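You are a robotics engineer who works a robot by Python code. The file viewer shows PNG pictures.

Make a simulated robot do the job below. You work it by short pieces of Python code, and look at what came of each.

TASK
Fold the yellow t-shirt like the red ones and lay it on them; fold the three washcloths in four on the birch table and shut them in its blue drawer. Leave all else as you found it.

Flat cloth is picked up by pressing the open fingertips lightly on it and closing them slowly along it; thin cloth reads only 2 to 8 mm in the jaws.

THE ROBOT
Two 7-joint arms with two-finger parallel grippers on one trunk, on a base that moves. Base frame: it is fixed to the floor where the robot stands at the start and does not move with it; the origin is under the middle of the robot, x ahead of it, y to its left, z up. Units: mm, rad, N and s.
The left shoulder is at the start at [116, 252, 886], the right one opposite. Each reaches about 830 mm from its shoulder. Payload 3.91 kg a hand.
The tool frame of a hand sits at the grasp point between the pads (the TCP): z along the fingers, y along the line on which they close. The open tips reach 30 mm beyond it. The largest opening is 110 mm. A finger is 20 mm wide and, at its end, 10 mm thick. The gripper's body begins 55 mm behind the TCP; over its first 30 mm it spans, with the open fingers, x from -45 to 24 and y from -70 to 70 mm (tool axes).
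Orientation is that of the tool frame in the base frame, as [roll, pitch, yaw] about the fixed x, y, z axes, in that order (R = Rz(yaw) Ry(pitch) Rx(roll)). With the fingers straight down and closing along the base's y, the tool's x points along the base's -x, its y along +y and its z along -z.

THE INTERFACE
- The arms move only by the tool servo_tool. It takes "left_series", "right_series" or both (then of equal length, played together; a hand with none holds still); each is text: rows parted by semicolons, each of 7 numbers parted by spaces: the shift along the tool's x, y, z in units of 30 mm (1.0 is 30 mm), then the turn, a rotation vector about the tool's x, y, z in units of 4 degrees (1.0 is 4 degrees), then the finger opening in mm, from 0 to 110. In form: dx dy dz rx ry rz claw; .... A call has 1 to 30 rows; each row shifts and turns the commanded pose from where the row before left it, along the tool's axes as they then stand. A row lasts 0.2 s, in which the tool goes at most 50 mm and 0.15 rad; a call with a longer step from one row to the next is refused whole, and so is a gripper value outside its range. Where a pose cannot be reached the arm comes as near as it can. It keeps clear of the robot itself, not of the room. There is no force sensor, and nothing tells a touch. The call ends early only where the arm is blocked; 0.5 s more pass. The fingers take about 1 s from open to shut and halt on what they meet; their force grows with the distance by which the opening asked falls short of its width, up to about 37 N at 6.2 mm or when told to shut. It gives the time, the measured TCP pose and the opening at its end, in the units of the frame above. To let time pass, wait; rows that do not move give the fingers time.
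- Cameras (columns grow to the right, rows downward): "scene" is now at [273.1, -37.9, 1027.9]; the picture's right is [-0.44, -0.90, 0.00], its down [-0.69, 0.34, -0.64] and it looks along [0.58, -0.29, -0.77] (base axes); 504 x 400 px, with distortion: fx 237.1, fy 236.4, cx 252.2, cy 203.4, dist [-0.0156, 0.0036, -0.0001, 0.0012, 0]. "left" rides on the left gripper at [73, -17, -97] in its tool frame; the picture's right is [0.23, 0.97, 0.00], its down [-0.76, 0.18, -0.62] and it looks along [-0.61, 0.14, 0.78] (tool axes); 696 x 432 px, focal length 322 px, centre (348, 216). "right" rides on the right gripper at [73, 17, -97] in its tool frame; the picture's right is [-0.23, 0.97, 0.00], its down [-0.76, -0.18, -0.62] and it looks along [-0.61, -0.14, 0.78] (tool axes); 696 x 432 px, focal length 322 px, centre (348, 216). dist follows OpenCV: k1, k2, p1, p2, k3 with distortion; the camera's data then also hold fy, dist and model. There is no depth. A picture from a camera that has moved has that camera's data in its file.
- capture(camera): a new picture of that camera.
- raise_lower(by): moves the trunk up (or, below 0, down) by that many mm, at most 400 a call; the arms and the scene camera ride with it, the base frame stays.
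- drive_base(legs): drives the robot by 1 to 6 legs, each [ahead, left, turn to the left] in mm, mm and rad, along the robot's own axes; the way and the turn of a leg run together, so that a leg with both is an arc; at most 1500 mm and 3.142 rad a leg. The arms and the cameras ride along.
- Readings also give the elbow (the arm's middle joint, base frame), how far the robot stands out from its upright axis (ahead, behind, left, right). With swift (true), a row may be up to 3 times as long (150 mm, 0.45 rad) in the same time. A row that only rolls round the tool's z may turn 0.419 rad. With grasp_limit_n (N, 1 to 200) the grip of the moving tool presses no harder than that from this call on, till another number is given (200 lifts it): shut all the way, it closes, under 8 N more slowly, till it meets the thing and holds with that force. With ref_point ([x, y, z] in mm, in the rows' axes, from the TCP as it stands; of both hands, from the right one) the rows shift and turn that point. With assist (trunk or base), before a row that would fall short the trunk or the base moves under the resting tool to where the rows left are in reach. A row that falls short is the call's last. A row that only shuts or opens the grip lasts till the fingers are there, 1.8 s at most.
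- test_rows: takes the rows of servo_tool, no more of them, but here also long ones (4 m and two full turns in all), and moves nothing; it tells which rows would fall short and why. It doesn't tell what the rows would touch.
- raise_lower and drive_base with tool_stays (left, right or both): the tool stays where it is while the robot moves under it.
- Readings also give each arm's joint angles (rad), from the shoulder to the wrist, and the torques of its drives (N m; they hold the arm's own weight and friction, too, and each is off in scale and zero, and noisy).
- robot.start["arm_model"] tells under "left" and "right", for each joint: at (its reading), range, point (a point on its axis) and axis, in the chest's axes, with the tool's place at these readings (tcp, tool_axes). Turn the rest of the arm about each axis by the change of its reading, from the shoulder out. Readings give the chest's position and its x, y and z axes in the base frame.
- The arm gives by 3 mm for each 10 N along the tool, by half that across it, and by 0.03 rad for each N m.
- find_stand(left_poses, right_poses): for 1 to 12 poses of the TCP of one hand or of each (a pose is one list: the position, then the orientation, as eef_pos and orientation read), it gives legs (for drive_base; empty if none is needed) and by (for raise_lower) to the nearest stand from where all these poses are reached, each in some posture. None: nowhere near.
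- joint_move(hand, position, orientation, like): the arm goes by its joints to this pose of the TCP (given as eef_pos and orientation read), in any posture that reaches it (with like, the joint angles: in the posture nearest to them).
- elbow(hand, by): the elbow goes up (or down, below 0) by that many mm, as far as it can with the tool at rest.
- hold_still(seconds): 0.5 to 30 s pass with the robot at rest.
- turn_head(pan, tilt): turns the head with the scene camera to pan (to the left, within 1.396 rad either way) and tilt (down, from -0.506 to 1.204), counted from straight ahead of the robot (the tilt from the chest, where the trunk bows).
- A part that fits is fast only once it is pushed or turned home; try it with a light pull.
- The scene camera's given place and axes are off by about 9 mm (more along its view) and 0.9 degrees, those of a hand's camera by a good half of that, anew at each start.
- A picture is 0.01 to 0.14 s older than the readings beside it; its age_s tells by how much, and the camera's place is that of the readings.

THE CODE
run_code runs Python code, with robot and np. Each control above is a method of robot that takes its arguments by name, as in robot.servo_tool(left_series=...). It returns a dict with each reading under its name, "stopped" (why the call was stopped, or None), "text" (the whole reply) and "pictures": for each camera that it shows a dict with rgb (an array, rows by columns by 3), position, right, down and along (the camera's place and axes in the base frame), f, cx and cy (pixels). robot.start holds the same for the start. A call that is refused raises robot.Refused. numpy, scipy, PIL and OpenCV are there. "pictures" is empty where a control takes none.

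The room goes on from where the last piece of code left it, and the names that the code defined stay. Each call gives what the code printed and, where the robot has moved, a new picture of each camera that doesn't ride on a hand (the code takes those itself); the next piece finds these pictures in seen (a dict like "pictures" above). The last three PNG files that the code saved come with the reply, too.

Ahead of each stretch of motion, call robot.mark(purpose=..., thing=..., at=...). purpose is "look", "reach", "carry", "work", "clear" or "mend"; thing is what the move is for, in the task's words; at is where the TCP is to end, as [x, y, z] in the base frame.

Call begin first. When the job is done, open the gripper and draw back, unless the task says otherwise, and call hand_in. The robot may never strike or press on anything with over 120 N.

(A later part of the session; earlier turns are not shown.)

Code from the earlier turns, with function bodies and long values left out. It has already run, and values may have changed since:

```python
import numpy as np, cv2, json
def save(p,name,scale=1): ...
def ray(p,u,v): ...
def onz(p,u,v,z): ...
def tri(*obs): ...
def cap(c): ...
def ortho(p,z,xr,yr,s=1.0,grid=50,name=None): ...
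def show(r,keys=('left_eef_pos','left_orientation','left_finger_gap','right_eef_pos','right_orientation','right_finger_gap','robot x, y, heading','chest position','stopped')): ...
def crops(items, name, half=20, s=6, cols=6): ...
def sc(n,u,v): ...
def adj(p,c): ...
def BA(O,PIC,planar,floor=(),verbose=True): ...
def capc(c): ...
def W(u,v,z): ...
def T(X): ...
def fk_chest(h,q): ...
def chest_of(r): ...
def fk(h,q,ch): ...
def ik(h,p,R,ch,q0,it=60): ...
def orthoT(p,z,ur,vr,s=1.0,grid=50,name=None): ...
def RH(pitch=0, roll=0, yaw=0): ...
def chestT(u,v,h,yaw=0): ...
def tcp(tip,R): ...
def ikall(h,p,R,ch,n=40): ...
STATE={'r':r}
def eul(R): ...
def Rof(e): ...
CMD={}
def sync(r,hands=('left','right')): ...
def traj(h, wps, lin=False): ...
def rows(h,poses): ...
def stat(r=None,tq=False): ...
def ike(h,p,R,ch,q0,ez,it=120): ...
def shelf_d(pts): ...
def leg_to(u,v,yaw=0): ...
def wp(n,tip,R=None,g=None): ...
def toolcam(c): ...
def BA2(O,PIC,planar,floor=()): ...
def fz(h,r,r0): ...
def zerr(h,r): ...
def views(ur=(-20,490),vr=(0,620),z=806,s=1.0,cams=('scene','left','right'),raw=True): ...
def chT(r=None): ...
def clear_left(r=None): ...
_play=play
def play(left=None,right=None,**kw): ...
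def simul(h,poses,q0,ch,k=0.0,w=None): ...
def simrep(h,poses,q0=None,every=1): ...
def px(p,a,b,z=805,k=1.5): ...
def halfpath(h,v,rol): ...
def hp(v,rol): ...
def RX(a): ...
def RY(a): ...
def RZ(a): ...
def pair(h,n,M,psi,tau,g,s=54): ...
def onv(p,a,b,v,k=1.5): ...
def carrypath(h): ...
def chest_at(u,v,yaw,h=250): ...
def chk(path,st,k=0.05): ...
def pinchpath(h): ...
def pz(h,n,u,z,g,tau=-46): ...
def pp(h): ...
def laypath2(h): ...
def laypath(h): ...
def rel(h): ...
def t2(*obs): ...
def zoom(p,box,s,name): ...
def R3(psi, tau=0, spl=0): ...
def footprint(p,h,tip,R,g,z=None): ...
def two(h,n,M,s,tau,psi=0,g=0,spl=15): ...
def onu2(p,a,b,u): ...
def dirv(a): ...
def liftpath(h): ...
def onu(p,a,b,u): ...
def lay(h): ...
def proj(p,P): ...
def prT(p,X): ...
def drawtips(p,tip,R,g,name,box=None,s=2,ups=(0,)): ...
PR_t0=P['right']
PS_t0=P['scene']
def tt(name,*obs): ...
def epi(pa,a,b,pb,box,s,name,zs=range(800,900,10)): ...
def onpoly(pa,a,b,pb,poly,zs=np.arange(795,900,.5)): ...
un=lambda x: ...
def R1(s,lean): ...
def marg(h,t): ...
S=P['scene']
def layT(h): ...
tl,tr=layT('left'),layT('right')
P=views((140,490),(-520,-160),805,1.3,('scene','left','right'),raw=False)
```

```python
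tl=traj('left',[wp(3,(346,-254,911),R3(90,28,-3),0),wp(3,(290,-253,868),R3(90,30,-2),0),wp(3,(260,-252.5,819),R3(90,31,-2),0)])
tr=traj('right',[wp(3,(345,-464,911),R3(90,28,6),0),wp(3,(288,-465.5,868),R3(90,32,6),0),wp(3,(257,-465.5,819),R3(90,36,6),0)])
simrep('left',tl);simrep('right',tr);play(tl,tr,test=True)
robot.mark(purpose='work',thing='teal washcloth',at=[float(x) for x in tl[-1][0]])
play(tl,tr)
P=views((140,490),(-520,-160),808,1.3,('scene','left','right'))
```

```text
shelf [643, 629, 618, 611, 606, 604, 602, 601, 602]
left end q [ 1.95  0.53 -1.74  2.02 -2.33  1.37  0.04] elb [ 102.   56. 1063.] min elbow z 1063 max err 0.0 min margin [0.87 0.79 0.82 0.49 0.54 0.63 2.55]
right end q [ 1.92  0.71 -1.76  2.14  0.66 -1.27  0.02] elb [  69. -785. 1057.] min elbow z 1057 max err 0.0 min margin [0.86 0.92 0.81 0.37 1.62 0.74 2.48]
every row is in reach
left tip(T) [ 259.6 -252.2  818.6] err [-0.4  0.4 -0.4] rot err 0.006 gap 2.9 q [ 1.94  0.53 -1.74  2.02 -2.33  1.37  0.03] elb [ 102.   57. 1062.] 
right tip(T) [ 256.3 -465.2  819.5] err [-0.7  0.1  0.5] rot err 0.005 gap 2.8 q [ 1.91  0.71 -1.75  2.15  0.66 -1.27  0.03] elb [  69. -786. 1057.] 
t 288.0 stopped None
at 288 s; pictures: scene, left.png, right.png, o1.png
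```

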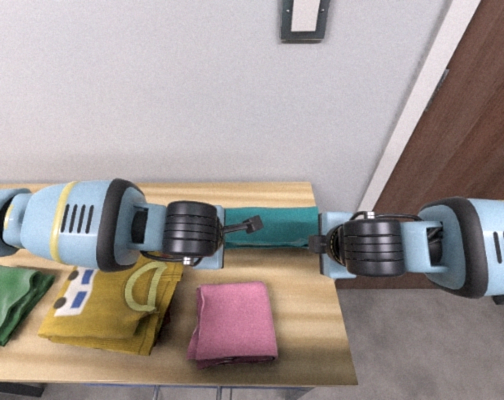

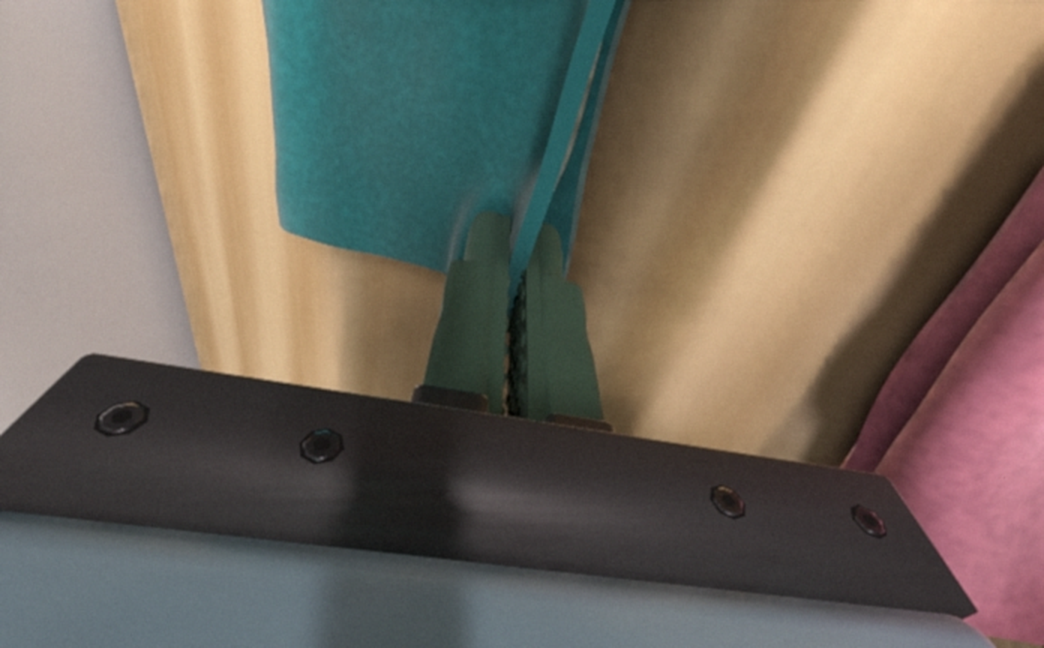

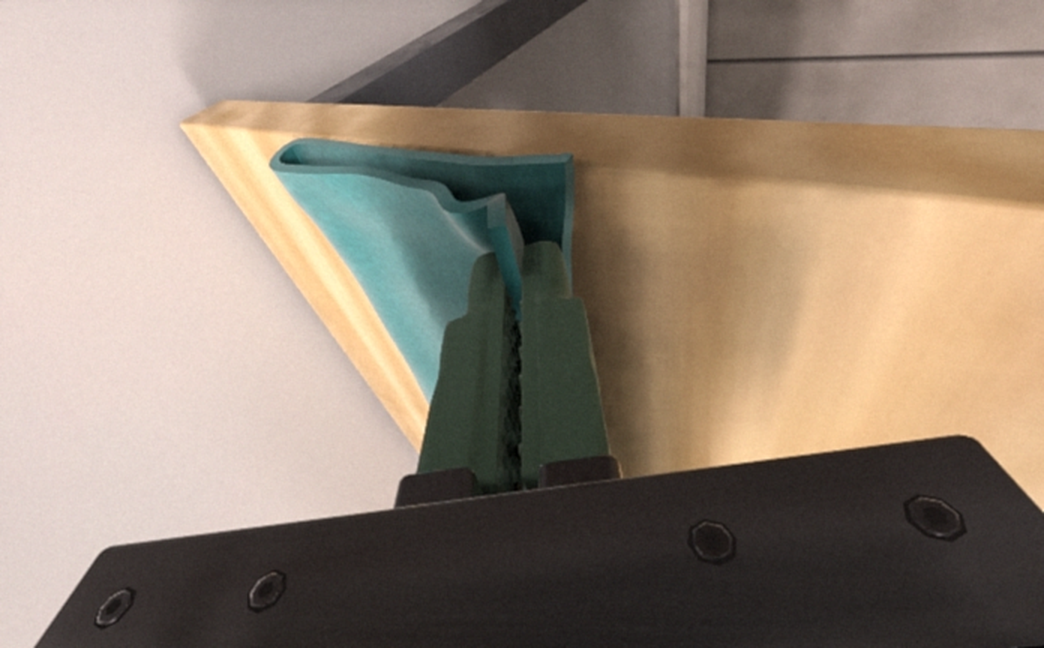

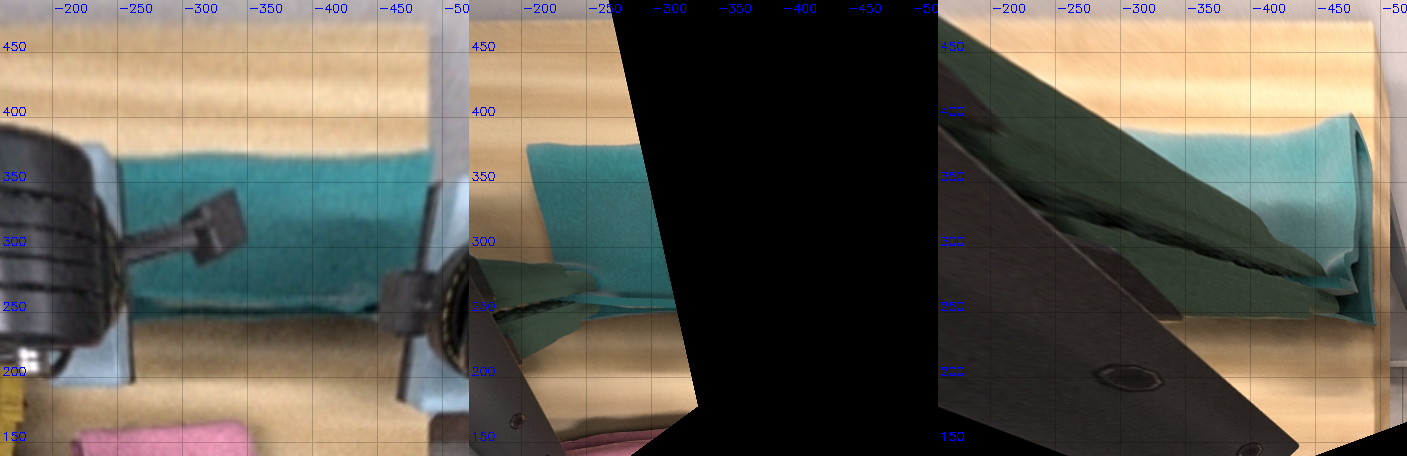

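```python
RLl=R3(90,31,-2);RRr=R3(90,36,6)
tl=traj('left',[wp(2,(257,-252.5,825),RLl,22),wp(2,(236,-252.5,835),R3(90,28,-2),24),wp(4,(235,-210,935),R3(92,18,-10),34),wp(5,(230,-70,975),R3(95,15,-15),34)])
tr=traj('right',[wp(2,(254,-465.5,826),RRr,24),wp(2,(230,-467,834),R3(90,32,6),26),wp(5,(268,-470,890),R3(52,14,6),36),wp(4,(303,-470,880),RH(5,8,0),42)])
simrep('left',tl);simrep('right',tr);play(tl,tr,test=True)
robot.mark(purpose='clear',thing='teal washcloth',at=[float(x) for x in tr[-1][0]])
play(tl,tr)
P=views((140,490),(-520,-160),808,1.4,('scene','right'))
zoom(P['scene'],(190,170,350,280),6,'z1.png')
```

```text
shelf [602, 601, 599, 598, 590, 575, 558, 543, 530, 515, 501, 491, 485]
left end q [ 2.13  1.15 -1.41  2.06 -1.52  1.39 -0.59] elb [ -35.  205. 1122.] min elbow z 1063 max err 0.0 min margin [0.83 0.93 0.83 0.42 0.54 0.58 2.41]
right end q [ 1.93  0.56 -1.39  1.6   1.44 -1.51  1.02] elb [  97. -744. 1069.] min elbow z 1059 max err 0.0 min margin [0.93 0.94 0.81 0.29 1.42 0.41 1.98]
every row is in reach
left tip(T) [229.9 -70.3 974.9] err [ 0.  -0.3 -0.1] rot err 0.003 gap 33.8 q [ 2.14  1.15 -1.41  2.06 -1.52  1.39 -0.6 ] elb [ -34.  205. 1122.] 
right tip(T) [ 302.5 -470.7  880.1] err [-0.4 -0.7  0.1] rot err 0.004 gap 42.0 q [ 1.94  0.57 -1.4   1.6   1.46 -1.51  1.02] elb [  96. -745. 1071.] 
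t 292.1 stopped None
at 292 s; pictures: scene, right.png, o1.png, z1.png
```

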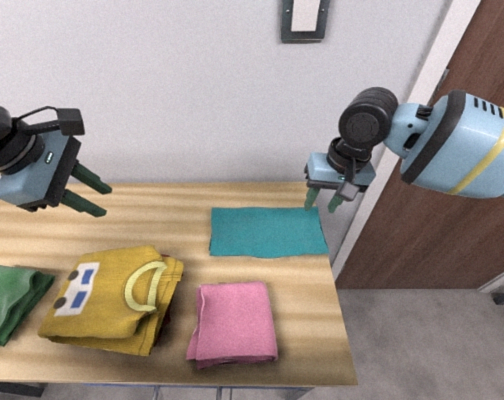

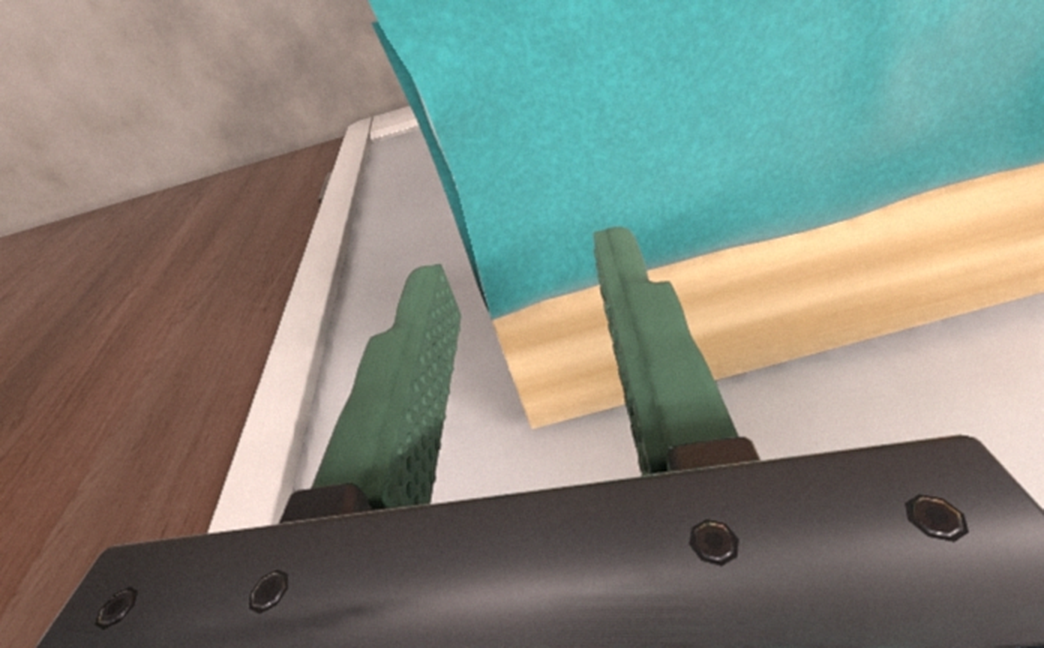

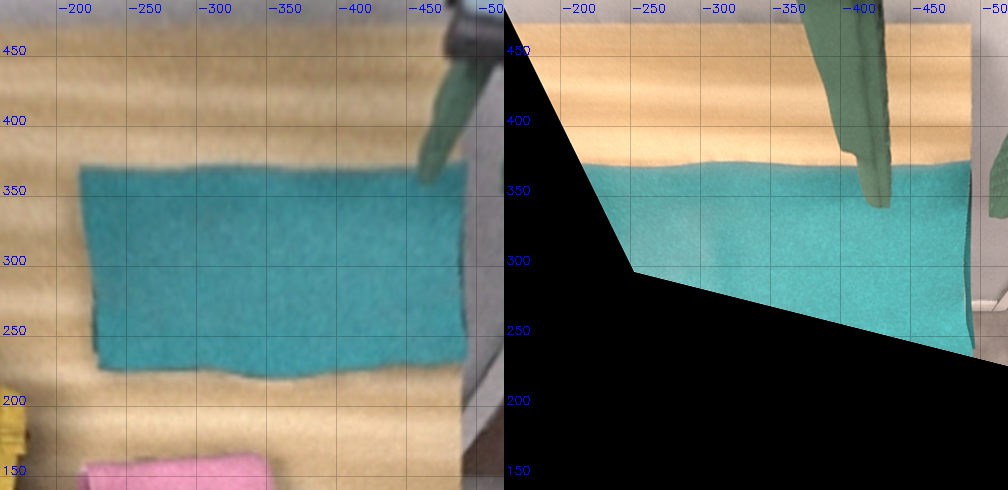

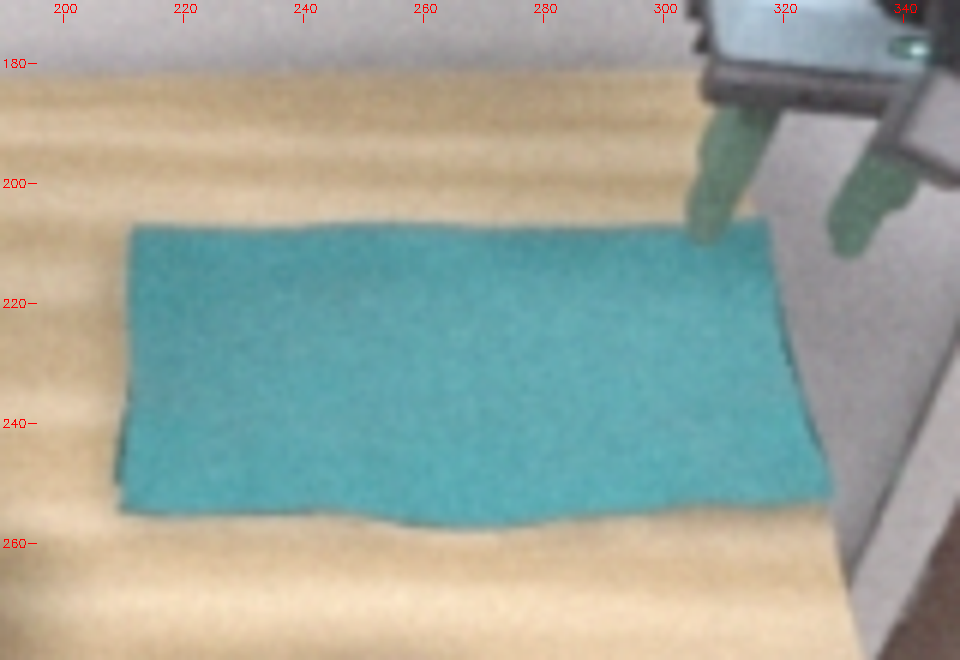

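```python
tE=np.array([299,-474,804.5]);RE=RH(0,6,0)
tr=traj('right',[wp(2,tE+[0,0,25],RE,42),wp(2,tE,RE,42)])
robot.mark(purpose='reach',thing='teal washcloth',at=[float(x) for x in tr[-1][0]])
play(None,tr)
pr=capc('right');zoom(pr,(200,30,500,300),3.5,'z1.png')
```

```text
left tip(T) [229.7 -70.4 975.1] err [-0.3 -0.4  0.1] rot err 0.002 gap 33.8 q [ 2.14  1.15 -1.41  2.06 -1.52  1.39 -0.6 ] elb [ -34.  205. 1122.] 
right tip(T) [ 298.4 -473.8  806.9] err [-0.7 -0.   2.4] rot err 0.007 gap 42.1 q [ 1.84  0.52 -1.46  1.49  1.43 -1.45  0.95] elb [  97. -732. 1040.] 
t 293.4 stopped None
at 293 s; pictures: scene, z1.png
```

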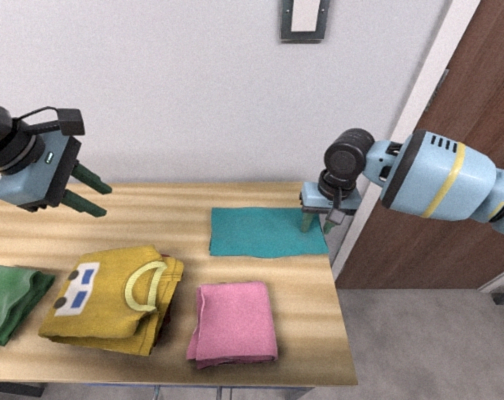

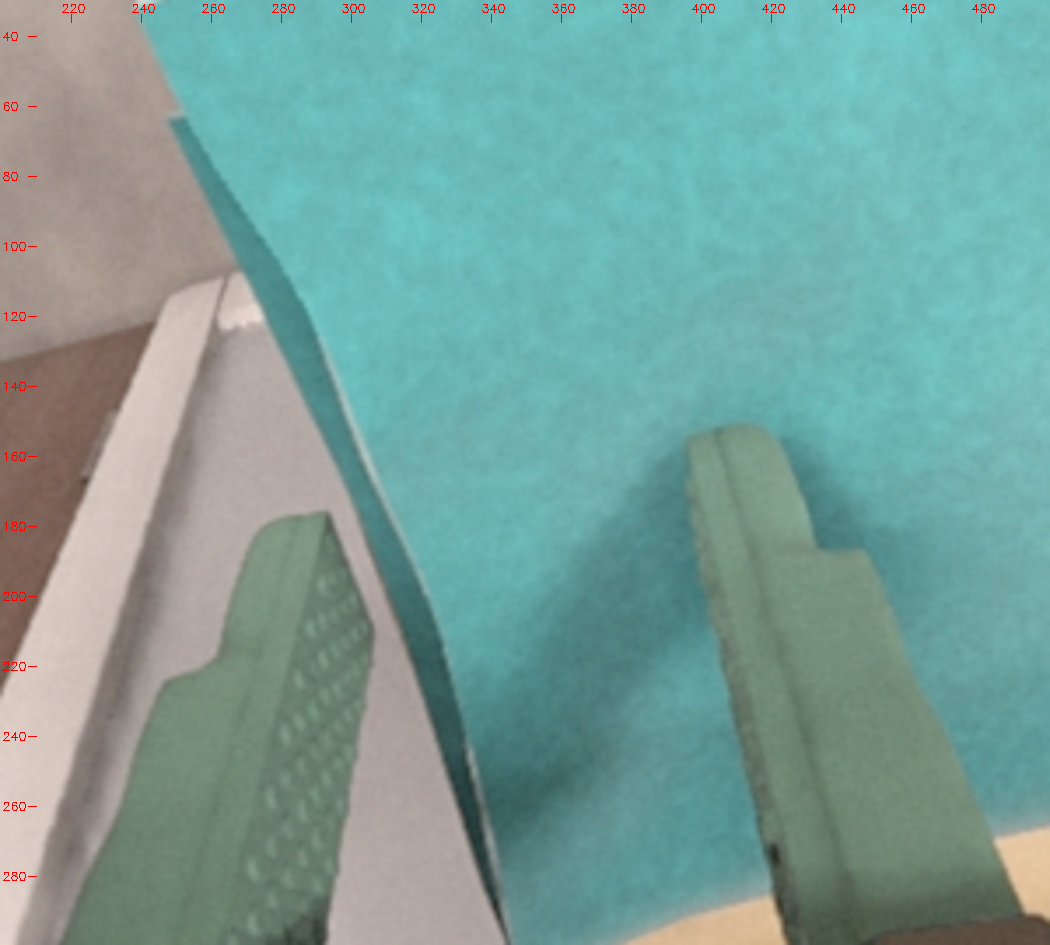

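```python
nE=dirv(90)
wr=[]
for g,ln,dz in((37,7,0),(32,9,0),(27,11,.3),(22,13,.6),(17,15,1),(12,17,1.3),(6,17,1.6),(0,17,1.6)):
    wr.append(wp(1,tE+nE*(42-max(g,8))/2*.85+[0,0,dz+.3],RH(0,ln,0),g))
wr.append((1,None,None,0))
tr=traj('right',wr,True)
robot.mark(purpose='reach',thing='teal washcloth',at=[float(x) for x in tr[-1][0]])
play(None,tr)
P=views((140,490),(-520,-160),808,1.4,('scene','right'))
```

```text
left tip(T) [229.8 -70.3 975.1] err [-0.2 -0.3  0.1] rot err 0.002 gap 33.8 q [ 2.14  1.15 -1.41  2.06 -1.52  1.39 -0.59] elb [ -34.  205. 1122.] 
right tip(T) [ 299.7 -460.1  808.7] err [ 0.5 -0.6  2.3] rot err 0.008 gap 7.6 q [ 1.78  0.58 -1.38  1.5   1.5  -1.34  0.88] elb [  85. -748. 1025.] 
t 295.5 stopped None
at 296 s; pictures: scene, right.png, o1.png
```

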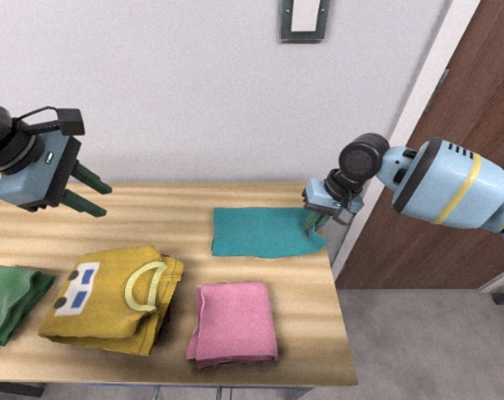

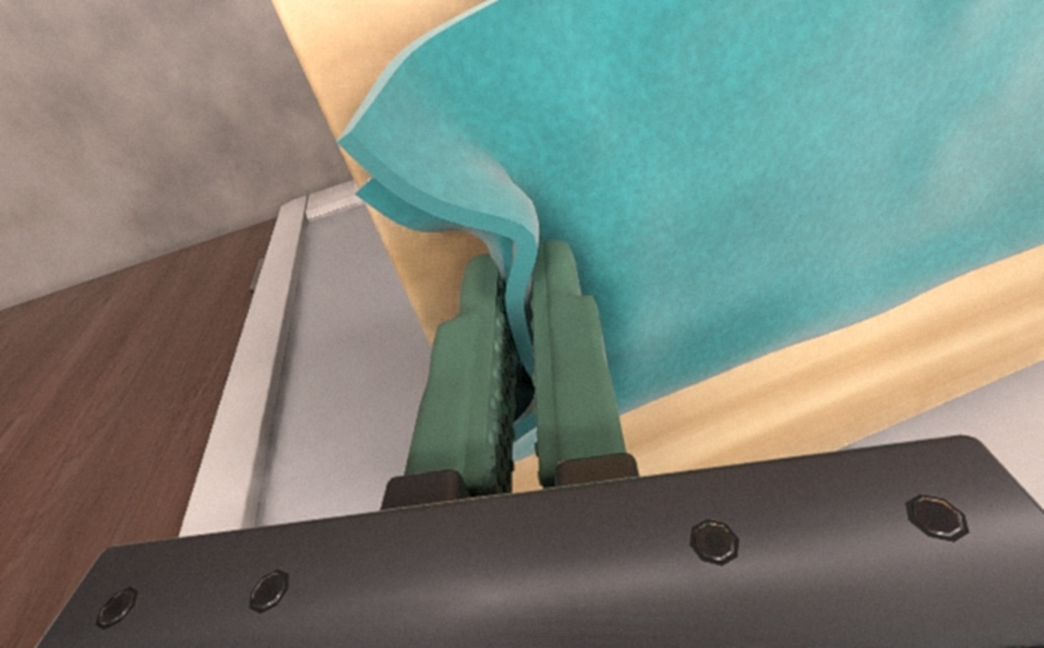

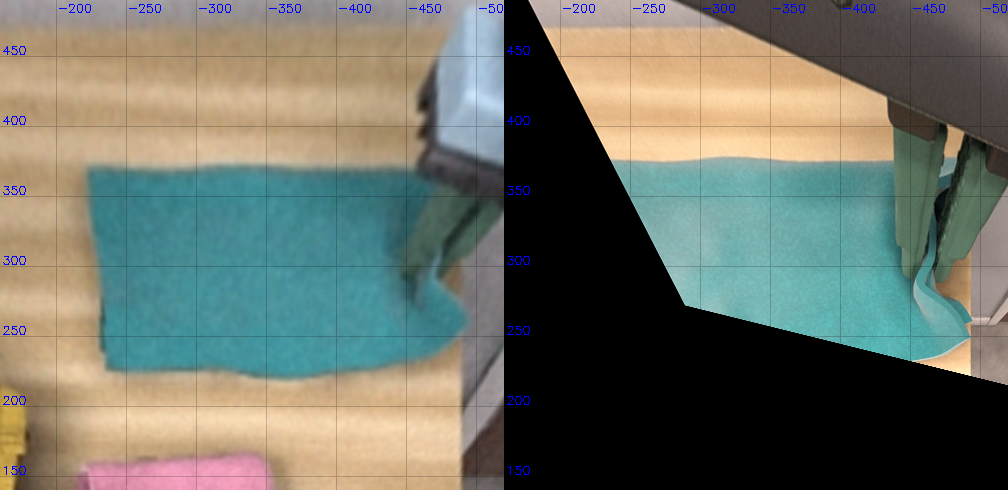

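```python
rl,pt=-24,16
w=[wp(3,(299,-424,865),RH(pt*.2,8,1),0),wp(4,(298.5,-359,901),RH(pt*.5,rl*.3,2),0),wp(4,(298,-297,868),RH(pt*.85,rl*.8,3),0),wp(3,(297.5,-270,826),RH(pt,rl,3),0)]
w2=[wp(2,(297,-267,828.5),RH(pt,rl,3),26),wp(3,(280,-222,830),RH(pt,rl*.3,3),26),wp(4,(295,-260,915),RH(10,5,3),30)]
tr=traj('right',w);simrep('right',traj('right',w+w2));play(None,traj('right',w+w2),test=True)
robot.mark(purpose='work',thing='teal washcloth',at=[float(x) for x in tr[-1][0]])
play(None,tr)
P=views((140,490),(-460,-160),812,1.4,('scene','right'))
```

```text
right end q [ 2.04 -0.   -1.45  1.27  1.36 -1.54  1.21] elb [ 135. -561. 1100.] min elbow z 1039 max err 0.0 min margin [0.89 0.07 0.81 0.86 1.38 0.28 1.71]
right hand would fall short: row 14 (row 14: the arm would meet the robot's body; short by 11.0 mm and 0.017 rad; another posture of the arm reaches the last pose; with assist the robot looks for a place from which the rows are in reach)
left tip(T) [230.  -70.  974.8] err [ 0.   0.  -0.2] rot err 0.002 gap 33.8 q [ 2.14  1.15 -1.41  2.06 -1.52  1.39 -0.6 ] elb [ -35.  205. 1122.] 
right tip(T) [ 297.6 -276.1  839.2] err [ 0.9 -6.5 13.5] rot err 0.023 gap 6.8 q [ 2.   -0.28 -1.72  0.96  1.2  -1.71  1.14] elb [ 114. -471. 1080.] 
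t 298.9 stopped None
at 299 s; pictures: scene, right.png, o1.png
```

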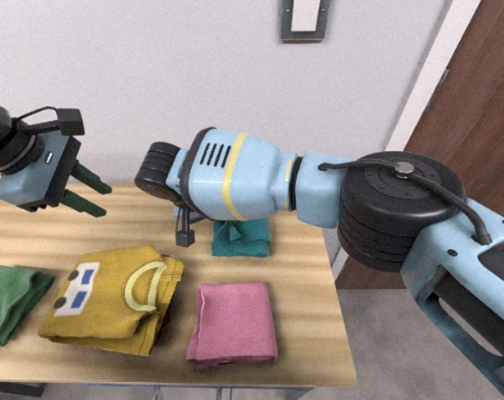

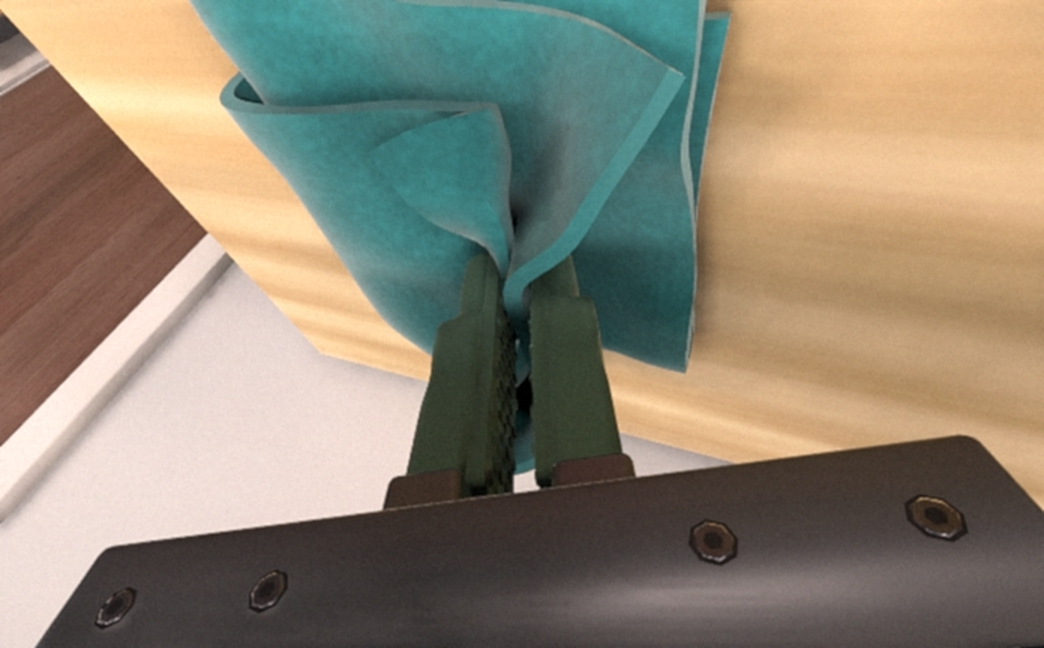

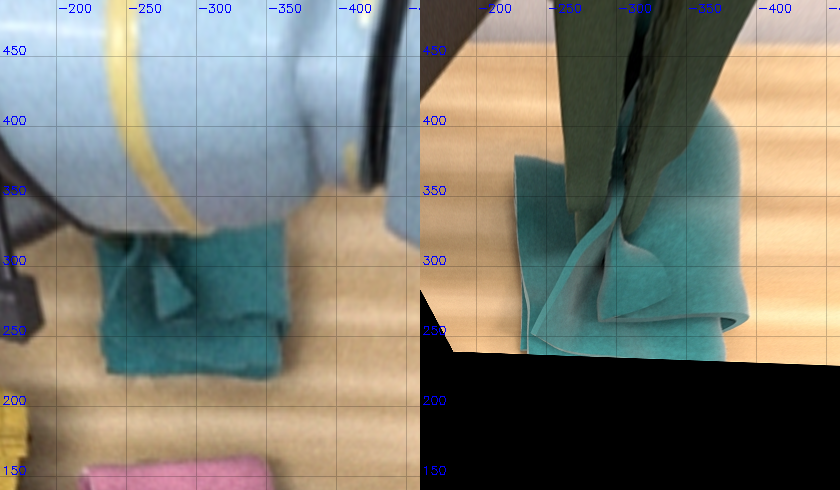

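```python
print(STATE['r']['text'][:900])
print(robot.test_rows(right_series='0 0 0 0 0 0 0')['text'])
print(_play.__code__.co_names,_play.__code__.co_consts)
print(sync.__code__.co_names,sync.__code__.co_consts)
```

```text
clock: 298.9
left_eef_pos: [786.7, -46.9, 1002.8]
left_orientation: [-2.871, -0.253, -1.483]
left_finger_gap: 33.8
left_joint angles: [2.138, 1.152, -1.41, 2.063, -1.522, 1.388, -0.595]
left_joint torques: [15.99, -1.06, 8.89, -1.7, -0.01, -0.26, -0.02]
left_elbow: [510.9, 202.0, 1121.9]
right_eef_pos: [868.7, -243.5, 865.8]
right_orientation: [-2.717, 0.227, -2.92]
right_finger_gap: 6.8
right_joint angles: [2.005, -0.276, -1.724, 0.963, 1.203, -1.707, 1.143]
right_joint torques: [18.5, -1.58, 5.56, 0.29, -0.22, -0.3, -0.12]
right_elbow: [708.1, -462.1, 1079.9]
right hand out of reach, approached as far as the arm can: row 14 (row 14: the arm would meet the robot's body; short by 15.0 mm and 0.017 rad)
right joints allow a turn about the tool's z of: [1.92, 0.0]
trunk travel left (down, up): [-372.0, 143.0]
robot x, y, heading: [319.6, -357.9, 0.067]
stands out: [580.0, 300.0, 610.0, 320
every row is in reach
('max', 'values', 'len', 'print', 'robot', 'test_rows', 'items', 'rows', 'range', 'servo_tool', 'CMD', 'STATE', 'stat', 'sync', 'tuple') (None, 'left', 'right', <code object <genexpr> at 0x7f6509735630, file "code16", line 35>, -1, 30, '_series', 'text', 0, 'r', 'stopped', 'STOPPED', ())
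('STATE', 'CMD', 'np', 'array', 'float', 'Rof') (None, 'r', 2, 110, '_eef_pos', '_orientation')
at 299 s; pictures: scene
```

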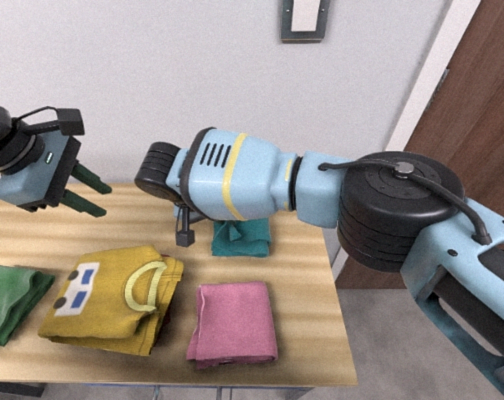

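```python
sync(STATE['r']);print(CMD['right'][2],CMD['left'][2])
rl,pt=-14,16
w=[wp(2,(296,-269,828),RH(pt,rl,3),0)]
w2=[wp(2,(295.5,-266,829),RH(pt,rl,3),26),wp(3,(278,-224,830),RH(pt,0,3),26),wp(4,(295,-260,915),RH(10,12,3),30)]
play(None,traj('right',w+w2),test=True)
```

```text
0.0 34.0
every row is in reach
at 299 s; pictures: scene
```

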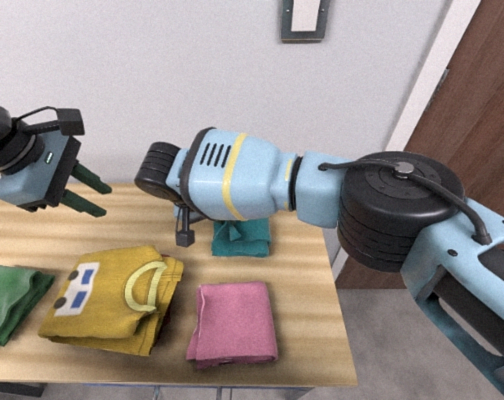

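```python
tr=traj('right',w)
robot.mark(purpose='work',thing='teal washcloth',at=[float(x) for x in tr[-1][0]])
play(None,tr)
if abs(T(np.array(STATE['r']['right_eef_pos']))[2]-T(CMD['right'][0])[2])<4:
    tr=traj('right',w2+[wp(5,(298,-405,885),RH(8,38,2),36)])
    robot.mark(purpose='clear',thing='teal washcloth',at=[float(x) for x in tr[-1][0]])
    play(None,tr)
P=views((140,490),(-460,-160),815,1.4,('scene','right'))
zoom(P['scene'],(190,180,310,280),8,'z1.png')
```

```text
left tip(T) [229.9 -70.  974.8] err [-0.1  0.   0. ] rot err 0.0 gap 33.8 q [ 2.14  1.15 -1.41  2.06 -1.52  1.39 -0.6 ] elb [ -35.  205. 1122.] 
right tip(T) [ 296.2 -269.   827.9] err [ 0.1  0.  -0.2] rot err 0.008 gap 6.8 q [ 1.98 -0.18 -1.68  1.11  1.18 -1.6   1.22] elb [ 123. -503. 1072.] 
t 299.8 stopped None
left tip(T) [230.2 -69.3 974.4] err [ 0.2  0.7 -0.4] rot err 0.002 gap 33.8 q [ 2.14  1.15 -1.41  2.06 -1.52  1.39 -0.6 ] elb [ -35.  205. 1122.] 
right tip(T) [ 299.  -404.8  885.2] err [0.9 0.3 0.3] rot err 0.005 gap 35.9 q [ 1.7   0.65 -1.18  1.68  1.55 -1.12  0.92] elb [  68. -770. 1013.] 
t 303.4 stopped None
at 303 s; pictures: scene, right.png, o1.png, z1.png
```

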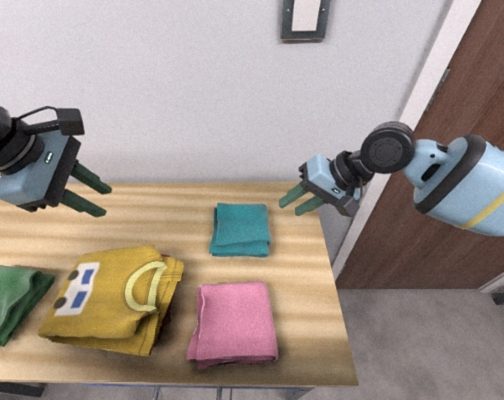

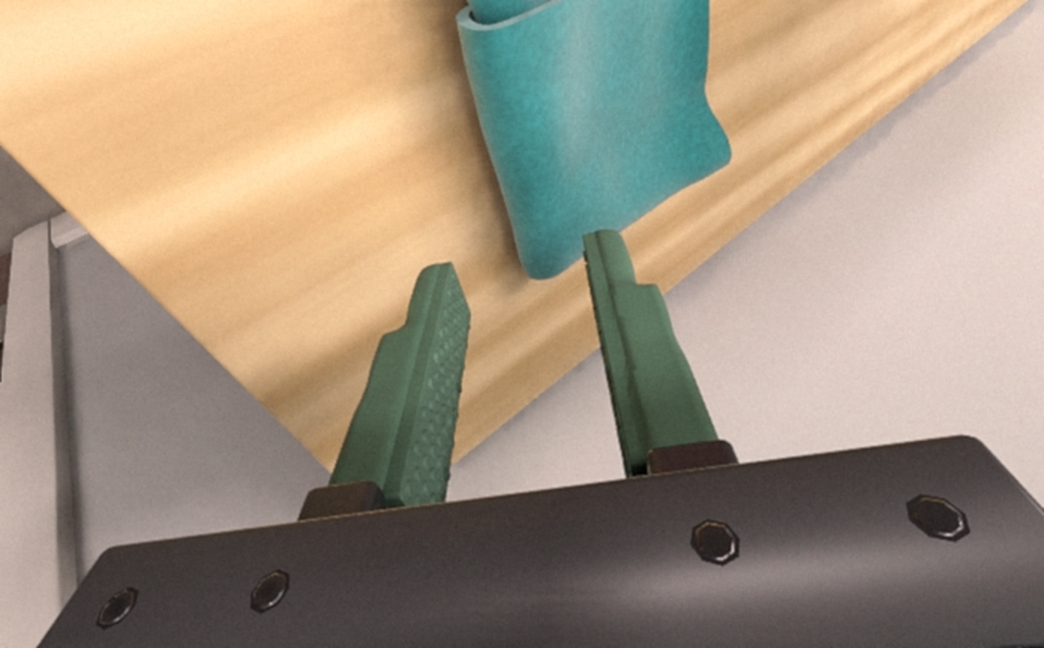

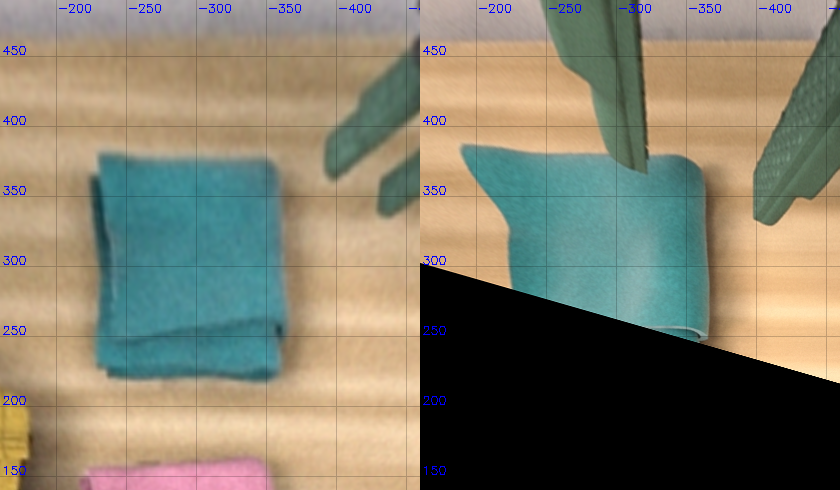

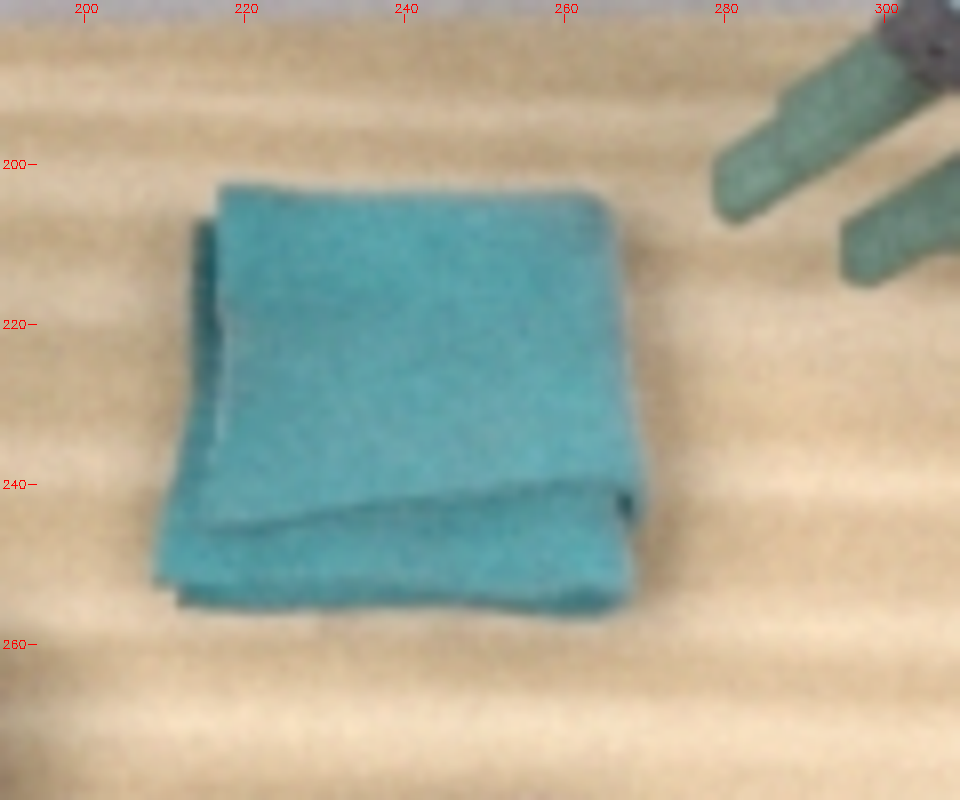

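```python
def spinewp(n,I,g,l,sg,zt,yaw=0,pitch=0,gc=None):
    # I: (u,v) of the inner fingertip; sg=+1: fingers point to +v. The outer fingertip runs on the table.
    a=np.radians(l);nn=RZ(yaw)@np.array([0,sg,0.])
    tip=np.array([I[0],I[1],0.])-nn*g/2*np.cos(a)+[0,0,zt+(10+g/2)*np.sin(a)]
    return tip
I0=np.array([301,-328.]);zt=802.
t0=spinewp(0,I0,44,18,1,zt,1);print(t0)
R0=RZ(1)@RH(0,18,0)
tr=traj('right',[wp(4,t0+[0,-8,32],RZ(1)@RH(2,22,0),44),wp(3,t0,R0,44)])
play(None,tr,test=True)
robot.mark(purpose='reach',thing='teal washcloth',at=[float(x) for x in tr[-1][0]])
play(None,tr)
pr=capc('right');save(pr,'right.png',1.5)
```

```text
[ 301.36516095 -348.92005665  811.88854382]
every row is in reach
left tip(T) [229.9 -70.2 974.8] err [-0.1 -0.2  0. ] rot err 0.0 gap 33.8 q [ 2.14  1.15 -1.41  2.06 -1.52  1.39 -0.6 ] elb [ -34.  205. 1122.] 
right tip(T) [ 302.1 -349.2  813.1] err [ 0.7 -0.2  1.2] rot err 0.006 gap 43.8 q [ 1.8   0.31 -1.4   1.36  1.46 -1.33  0.98] elb [ 117. -664. 1022.] 
t 305.3 stopped None
at 305 s; pictures: scene, right.png
```

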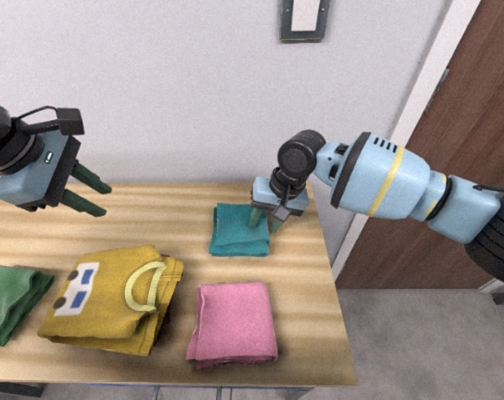

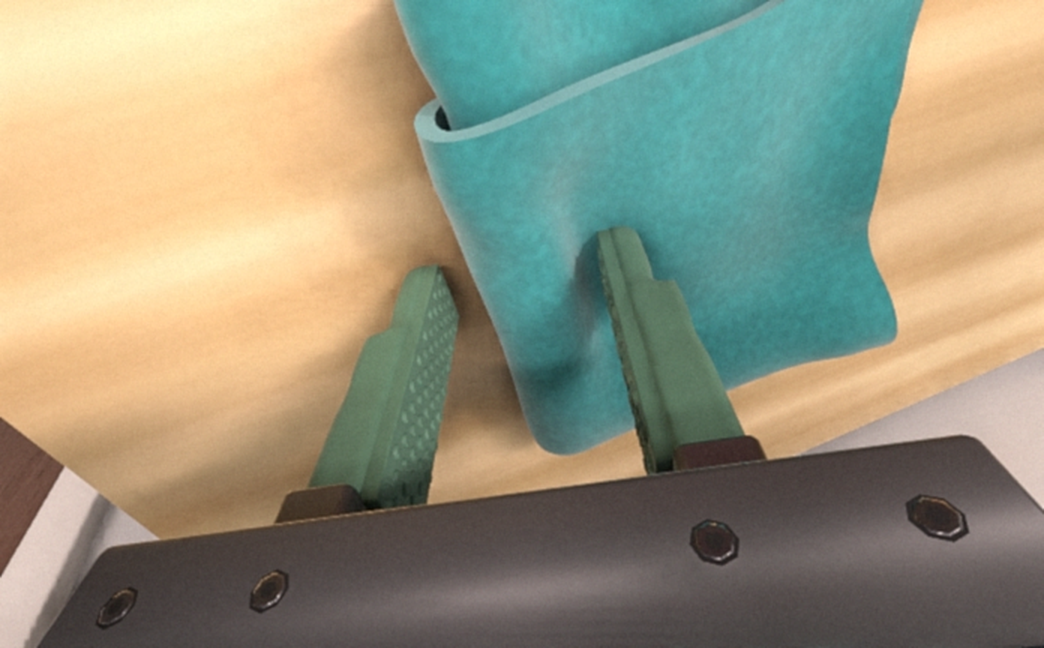

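```python
def spineclose(I,sg,zt,yaw,Rf):
    w=[]
    for i,(g,l) in enumerate(((39,20),(33,22.5),(27,26),(21,31),(15,37),(6,39),(0,39))):
        nn=RZ(yaw)@np.array([0,sg,0.]);Ii=np.array(I)-nn[:2]*min(i+1,5)*.7
        w.append(wp(1,spinewp(0,Ii,max(g,14),l,sg,zt,yaw),Rf(l),g))
    return w+[(1,None,None,0)]
tr=traj('right',spineclose(I0,1,zt+.5,1,lambda l:RZ(1)@RH(0,l,0)),True)
robot.mark(purpose='reach',thing='teal washcloth',at=[float(x) for x in tr[-1][0]])
play(None,tr)
pr=capc('right');save(pr,'right.png',1.5);zoom(capc('scene'),(190,180,310,280),8,'z1.png')
```

```text
left tip(T) [229.8 -70.1 974.8] err [-0.2 -0.1  0. ] rot err 0.0 gap 33.8 q [ 2.14  1.15 -1.41  2.06 -1.52  1.39 -0.6 ] elb [ -35.  205. 1122.] 
right tip(T) [ 302.3 -338.3  814.7] err [ 1.3 -1.2  1.6] rot err 0.004 gap 10.0 q [ 1.63  0.41 -1.23  1.39  1.6  -1.13  0.78] elb [  92. -698.  978.] 
t 307.5 stopped None
at 308 s; pictures: scene, right.png, z1.png
```

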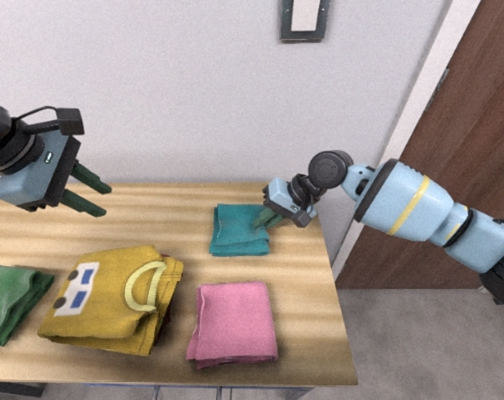

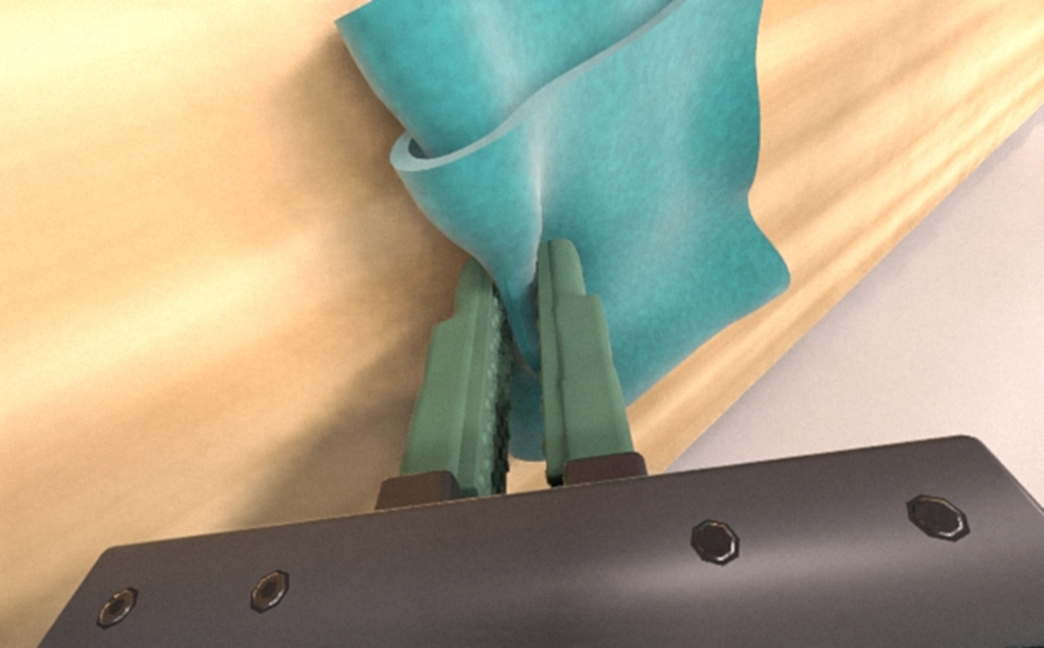

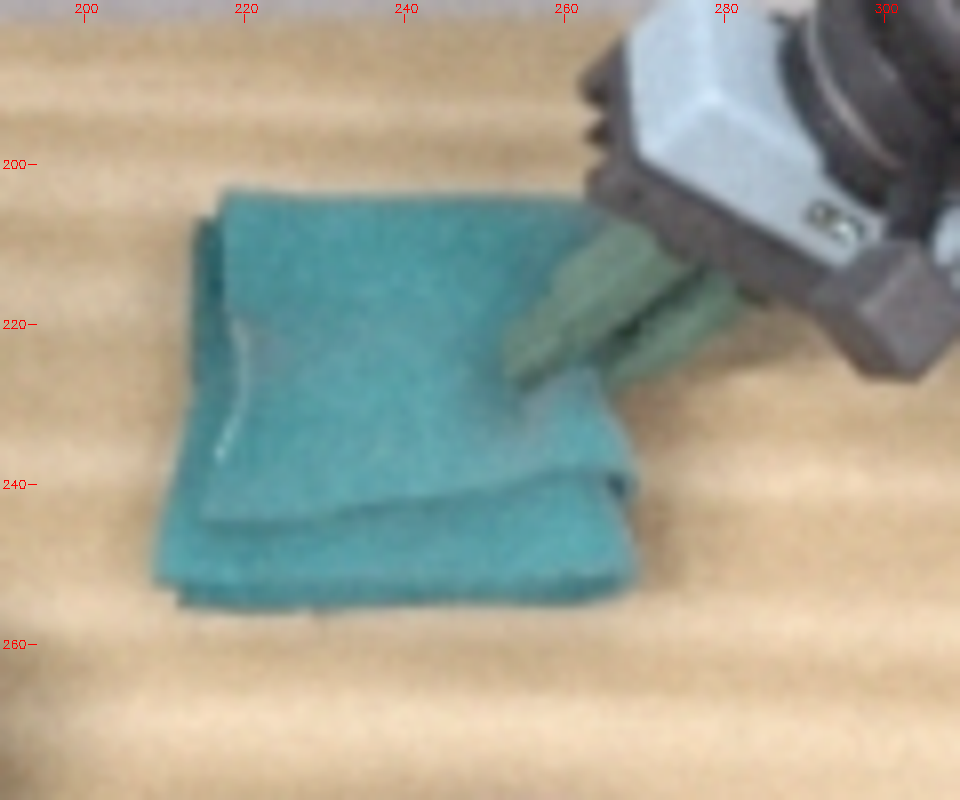

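```python
tr=traj('right',[wp(3,(301,-335,860),RZ(1)@RH(0,39,0),0),wp(3,(290,-345,935),RZ(1)@RH(0,34,0),0),wp(4,(230,-400,1000),RH(0,28,0),0)])
play(None,tr,test=True)
robot.mark(purpose='carry',thing='teal washcloth',at=[float(x) for x in tr[-1][0]])
play(None,tr)
pr=capc('right');save(pr,'right.png',1.5)
zoom(PS_t0,(90,285,320,335),5,'z1.png');zoom(PR_t0,(590,10,696,160),6,'z2.png')
```

```text
every row is in reach
left tip(T) [230.  -70.  974.7] err [ 0.   0.  -0.1] rot err 0.0 gap 33.8 q [ 2.14  1.15 -1.41  2.06 -1.52  1.39 -0.6 ] elb [ -35.  205. 1121.] 
right tip(T) [ 230.6 -400.2 1000. ] err [ 0.7 -0.2  0. ] rot err 0.006 gap 8.6 q [ 1.97  0.6  -1.16  1.8   1.74 -1.48  1.19] elb [  92. -757. 1086.] 
t 310.0 stopped None
at 311 s; pictures: scene, right.png, z1.png, z2.png
```

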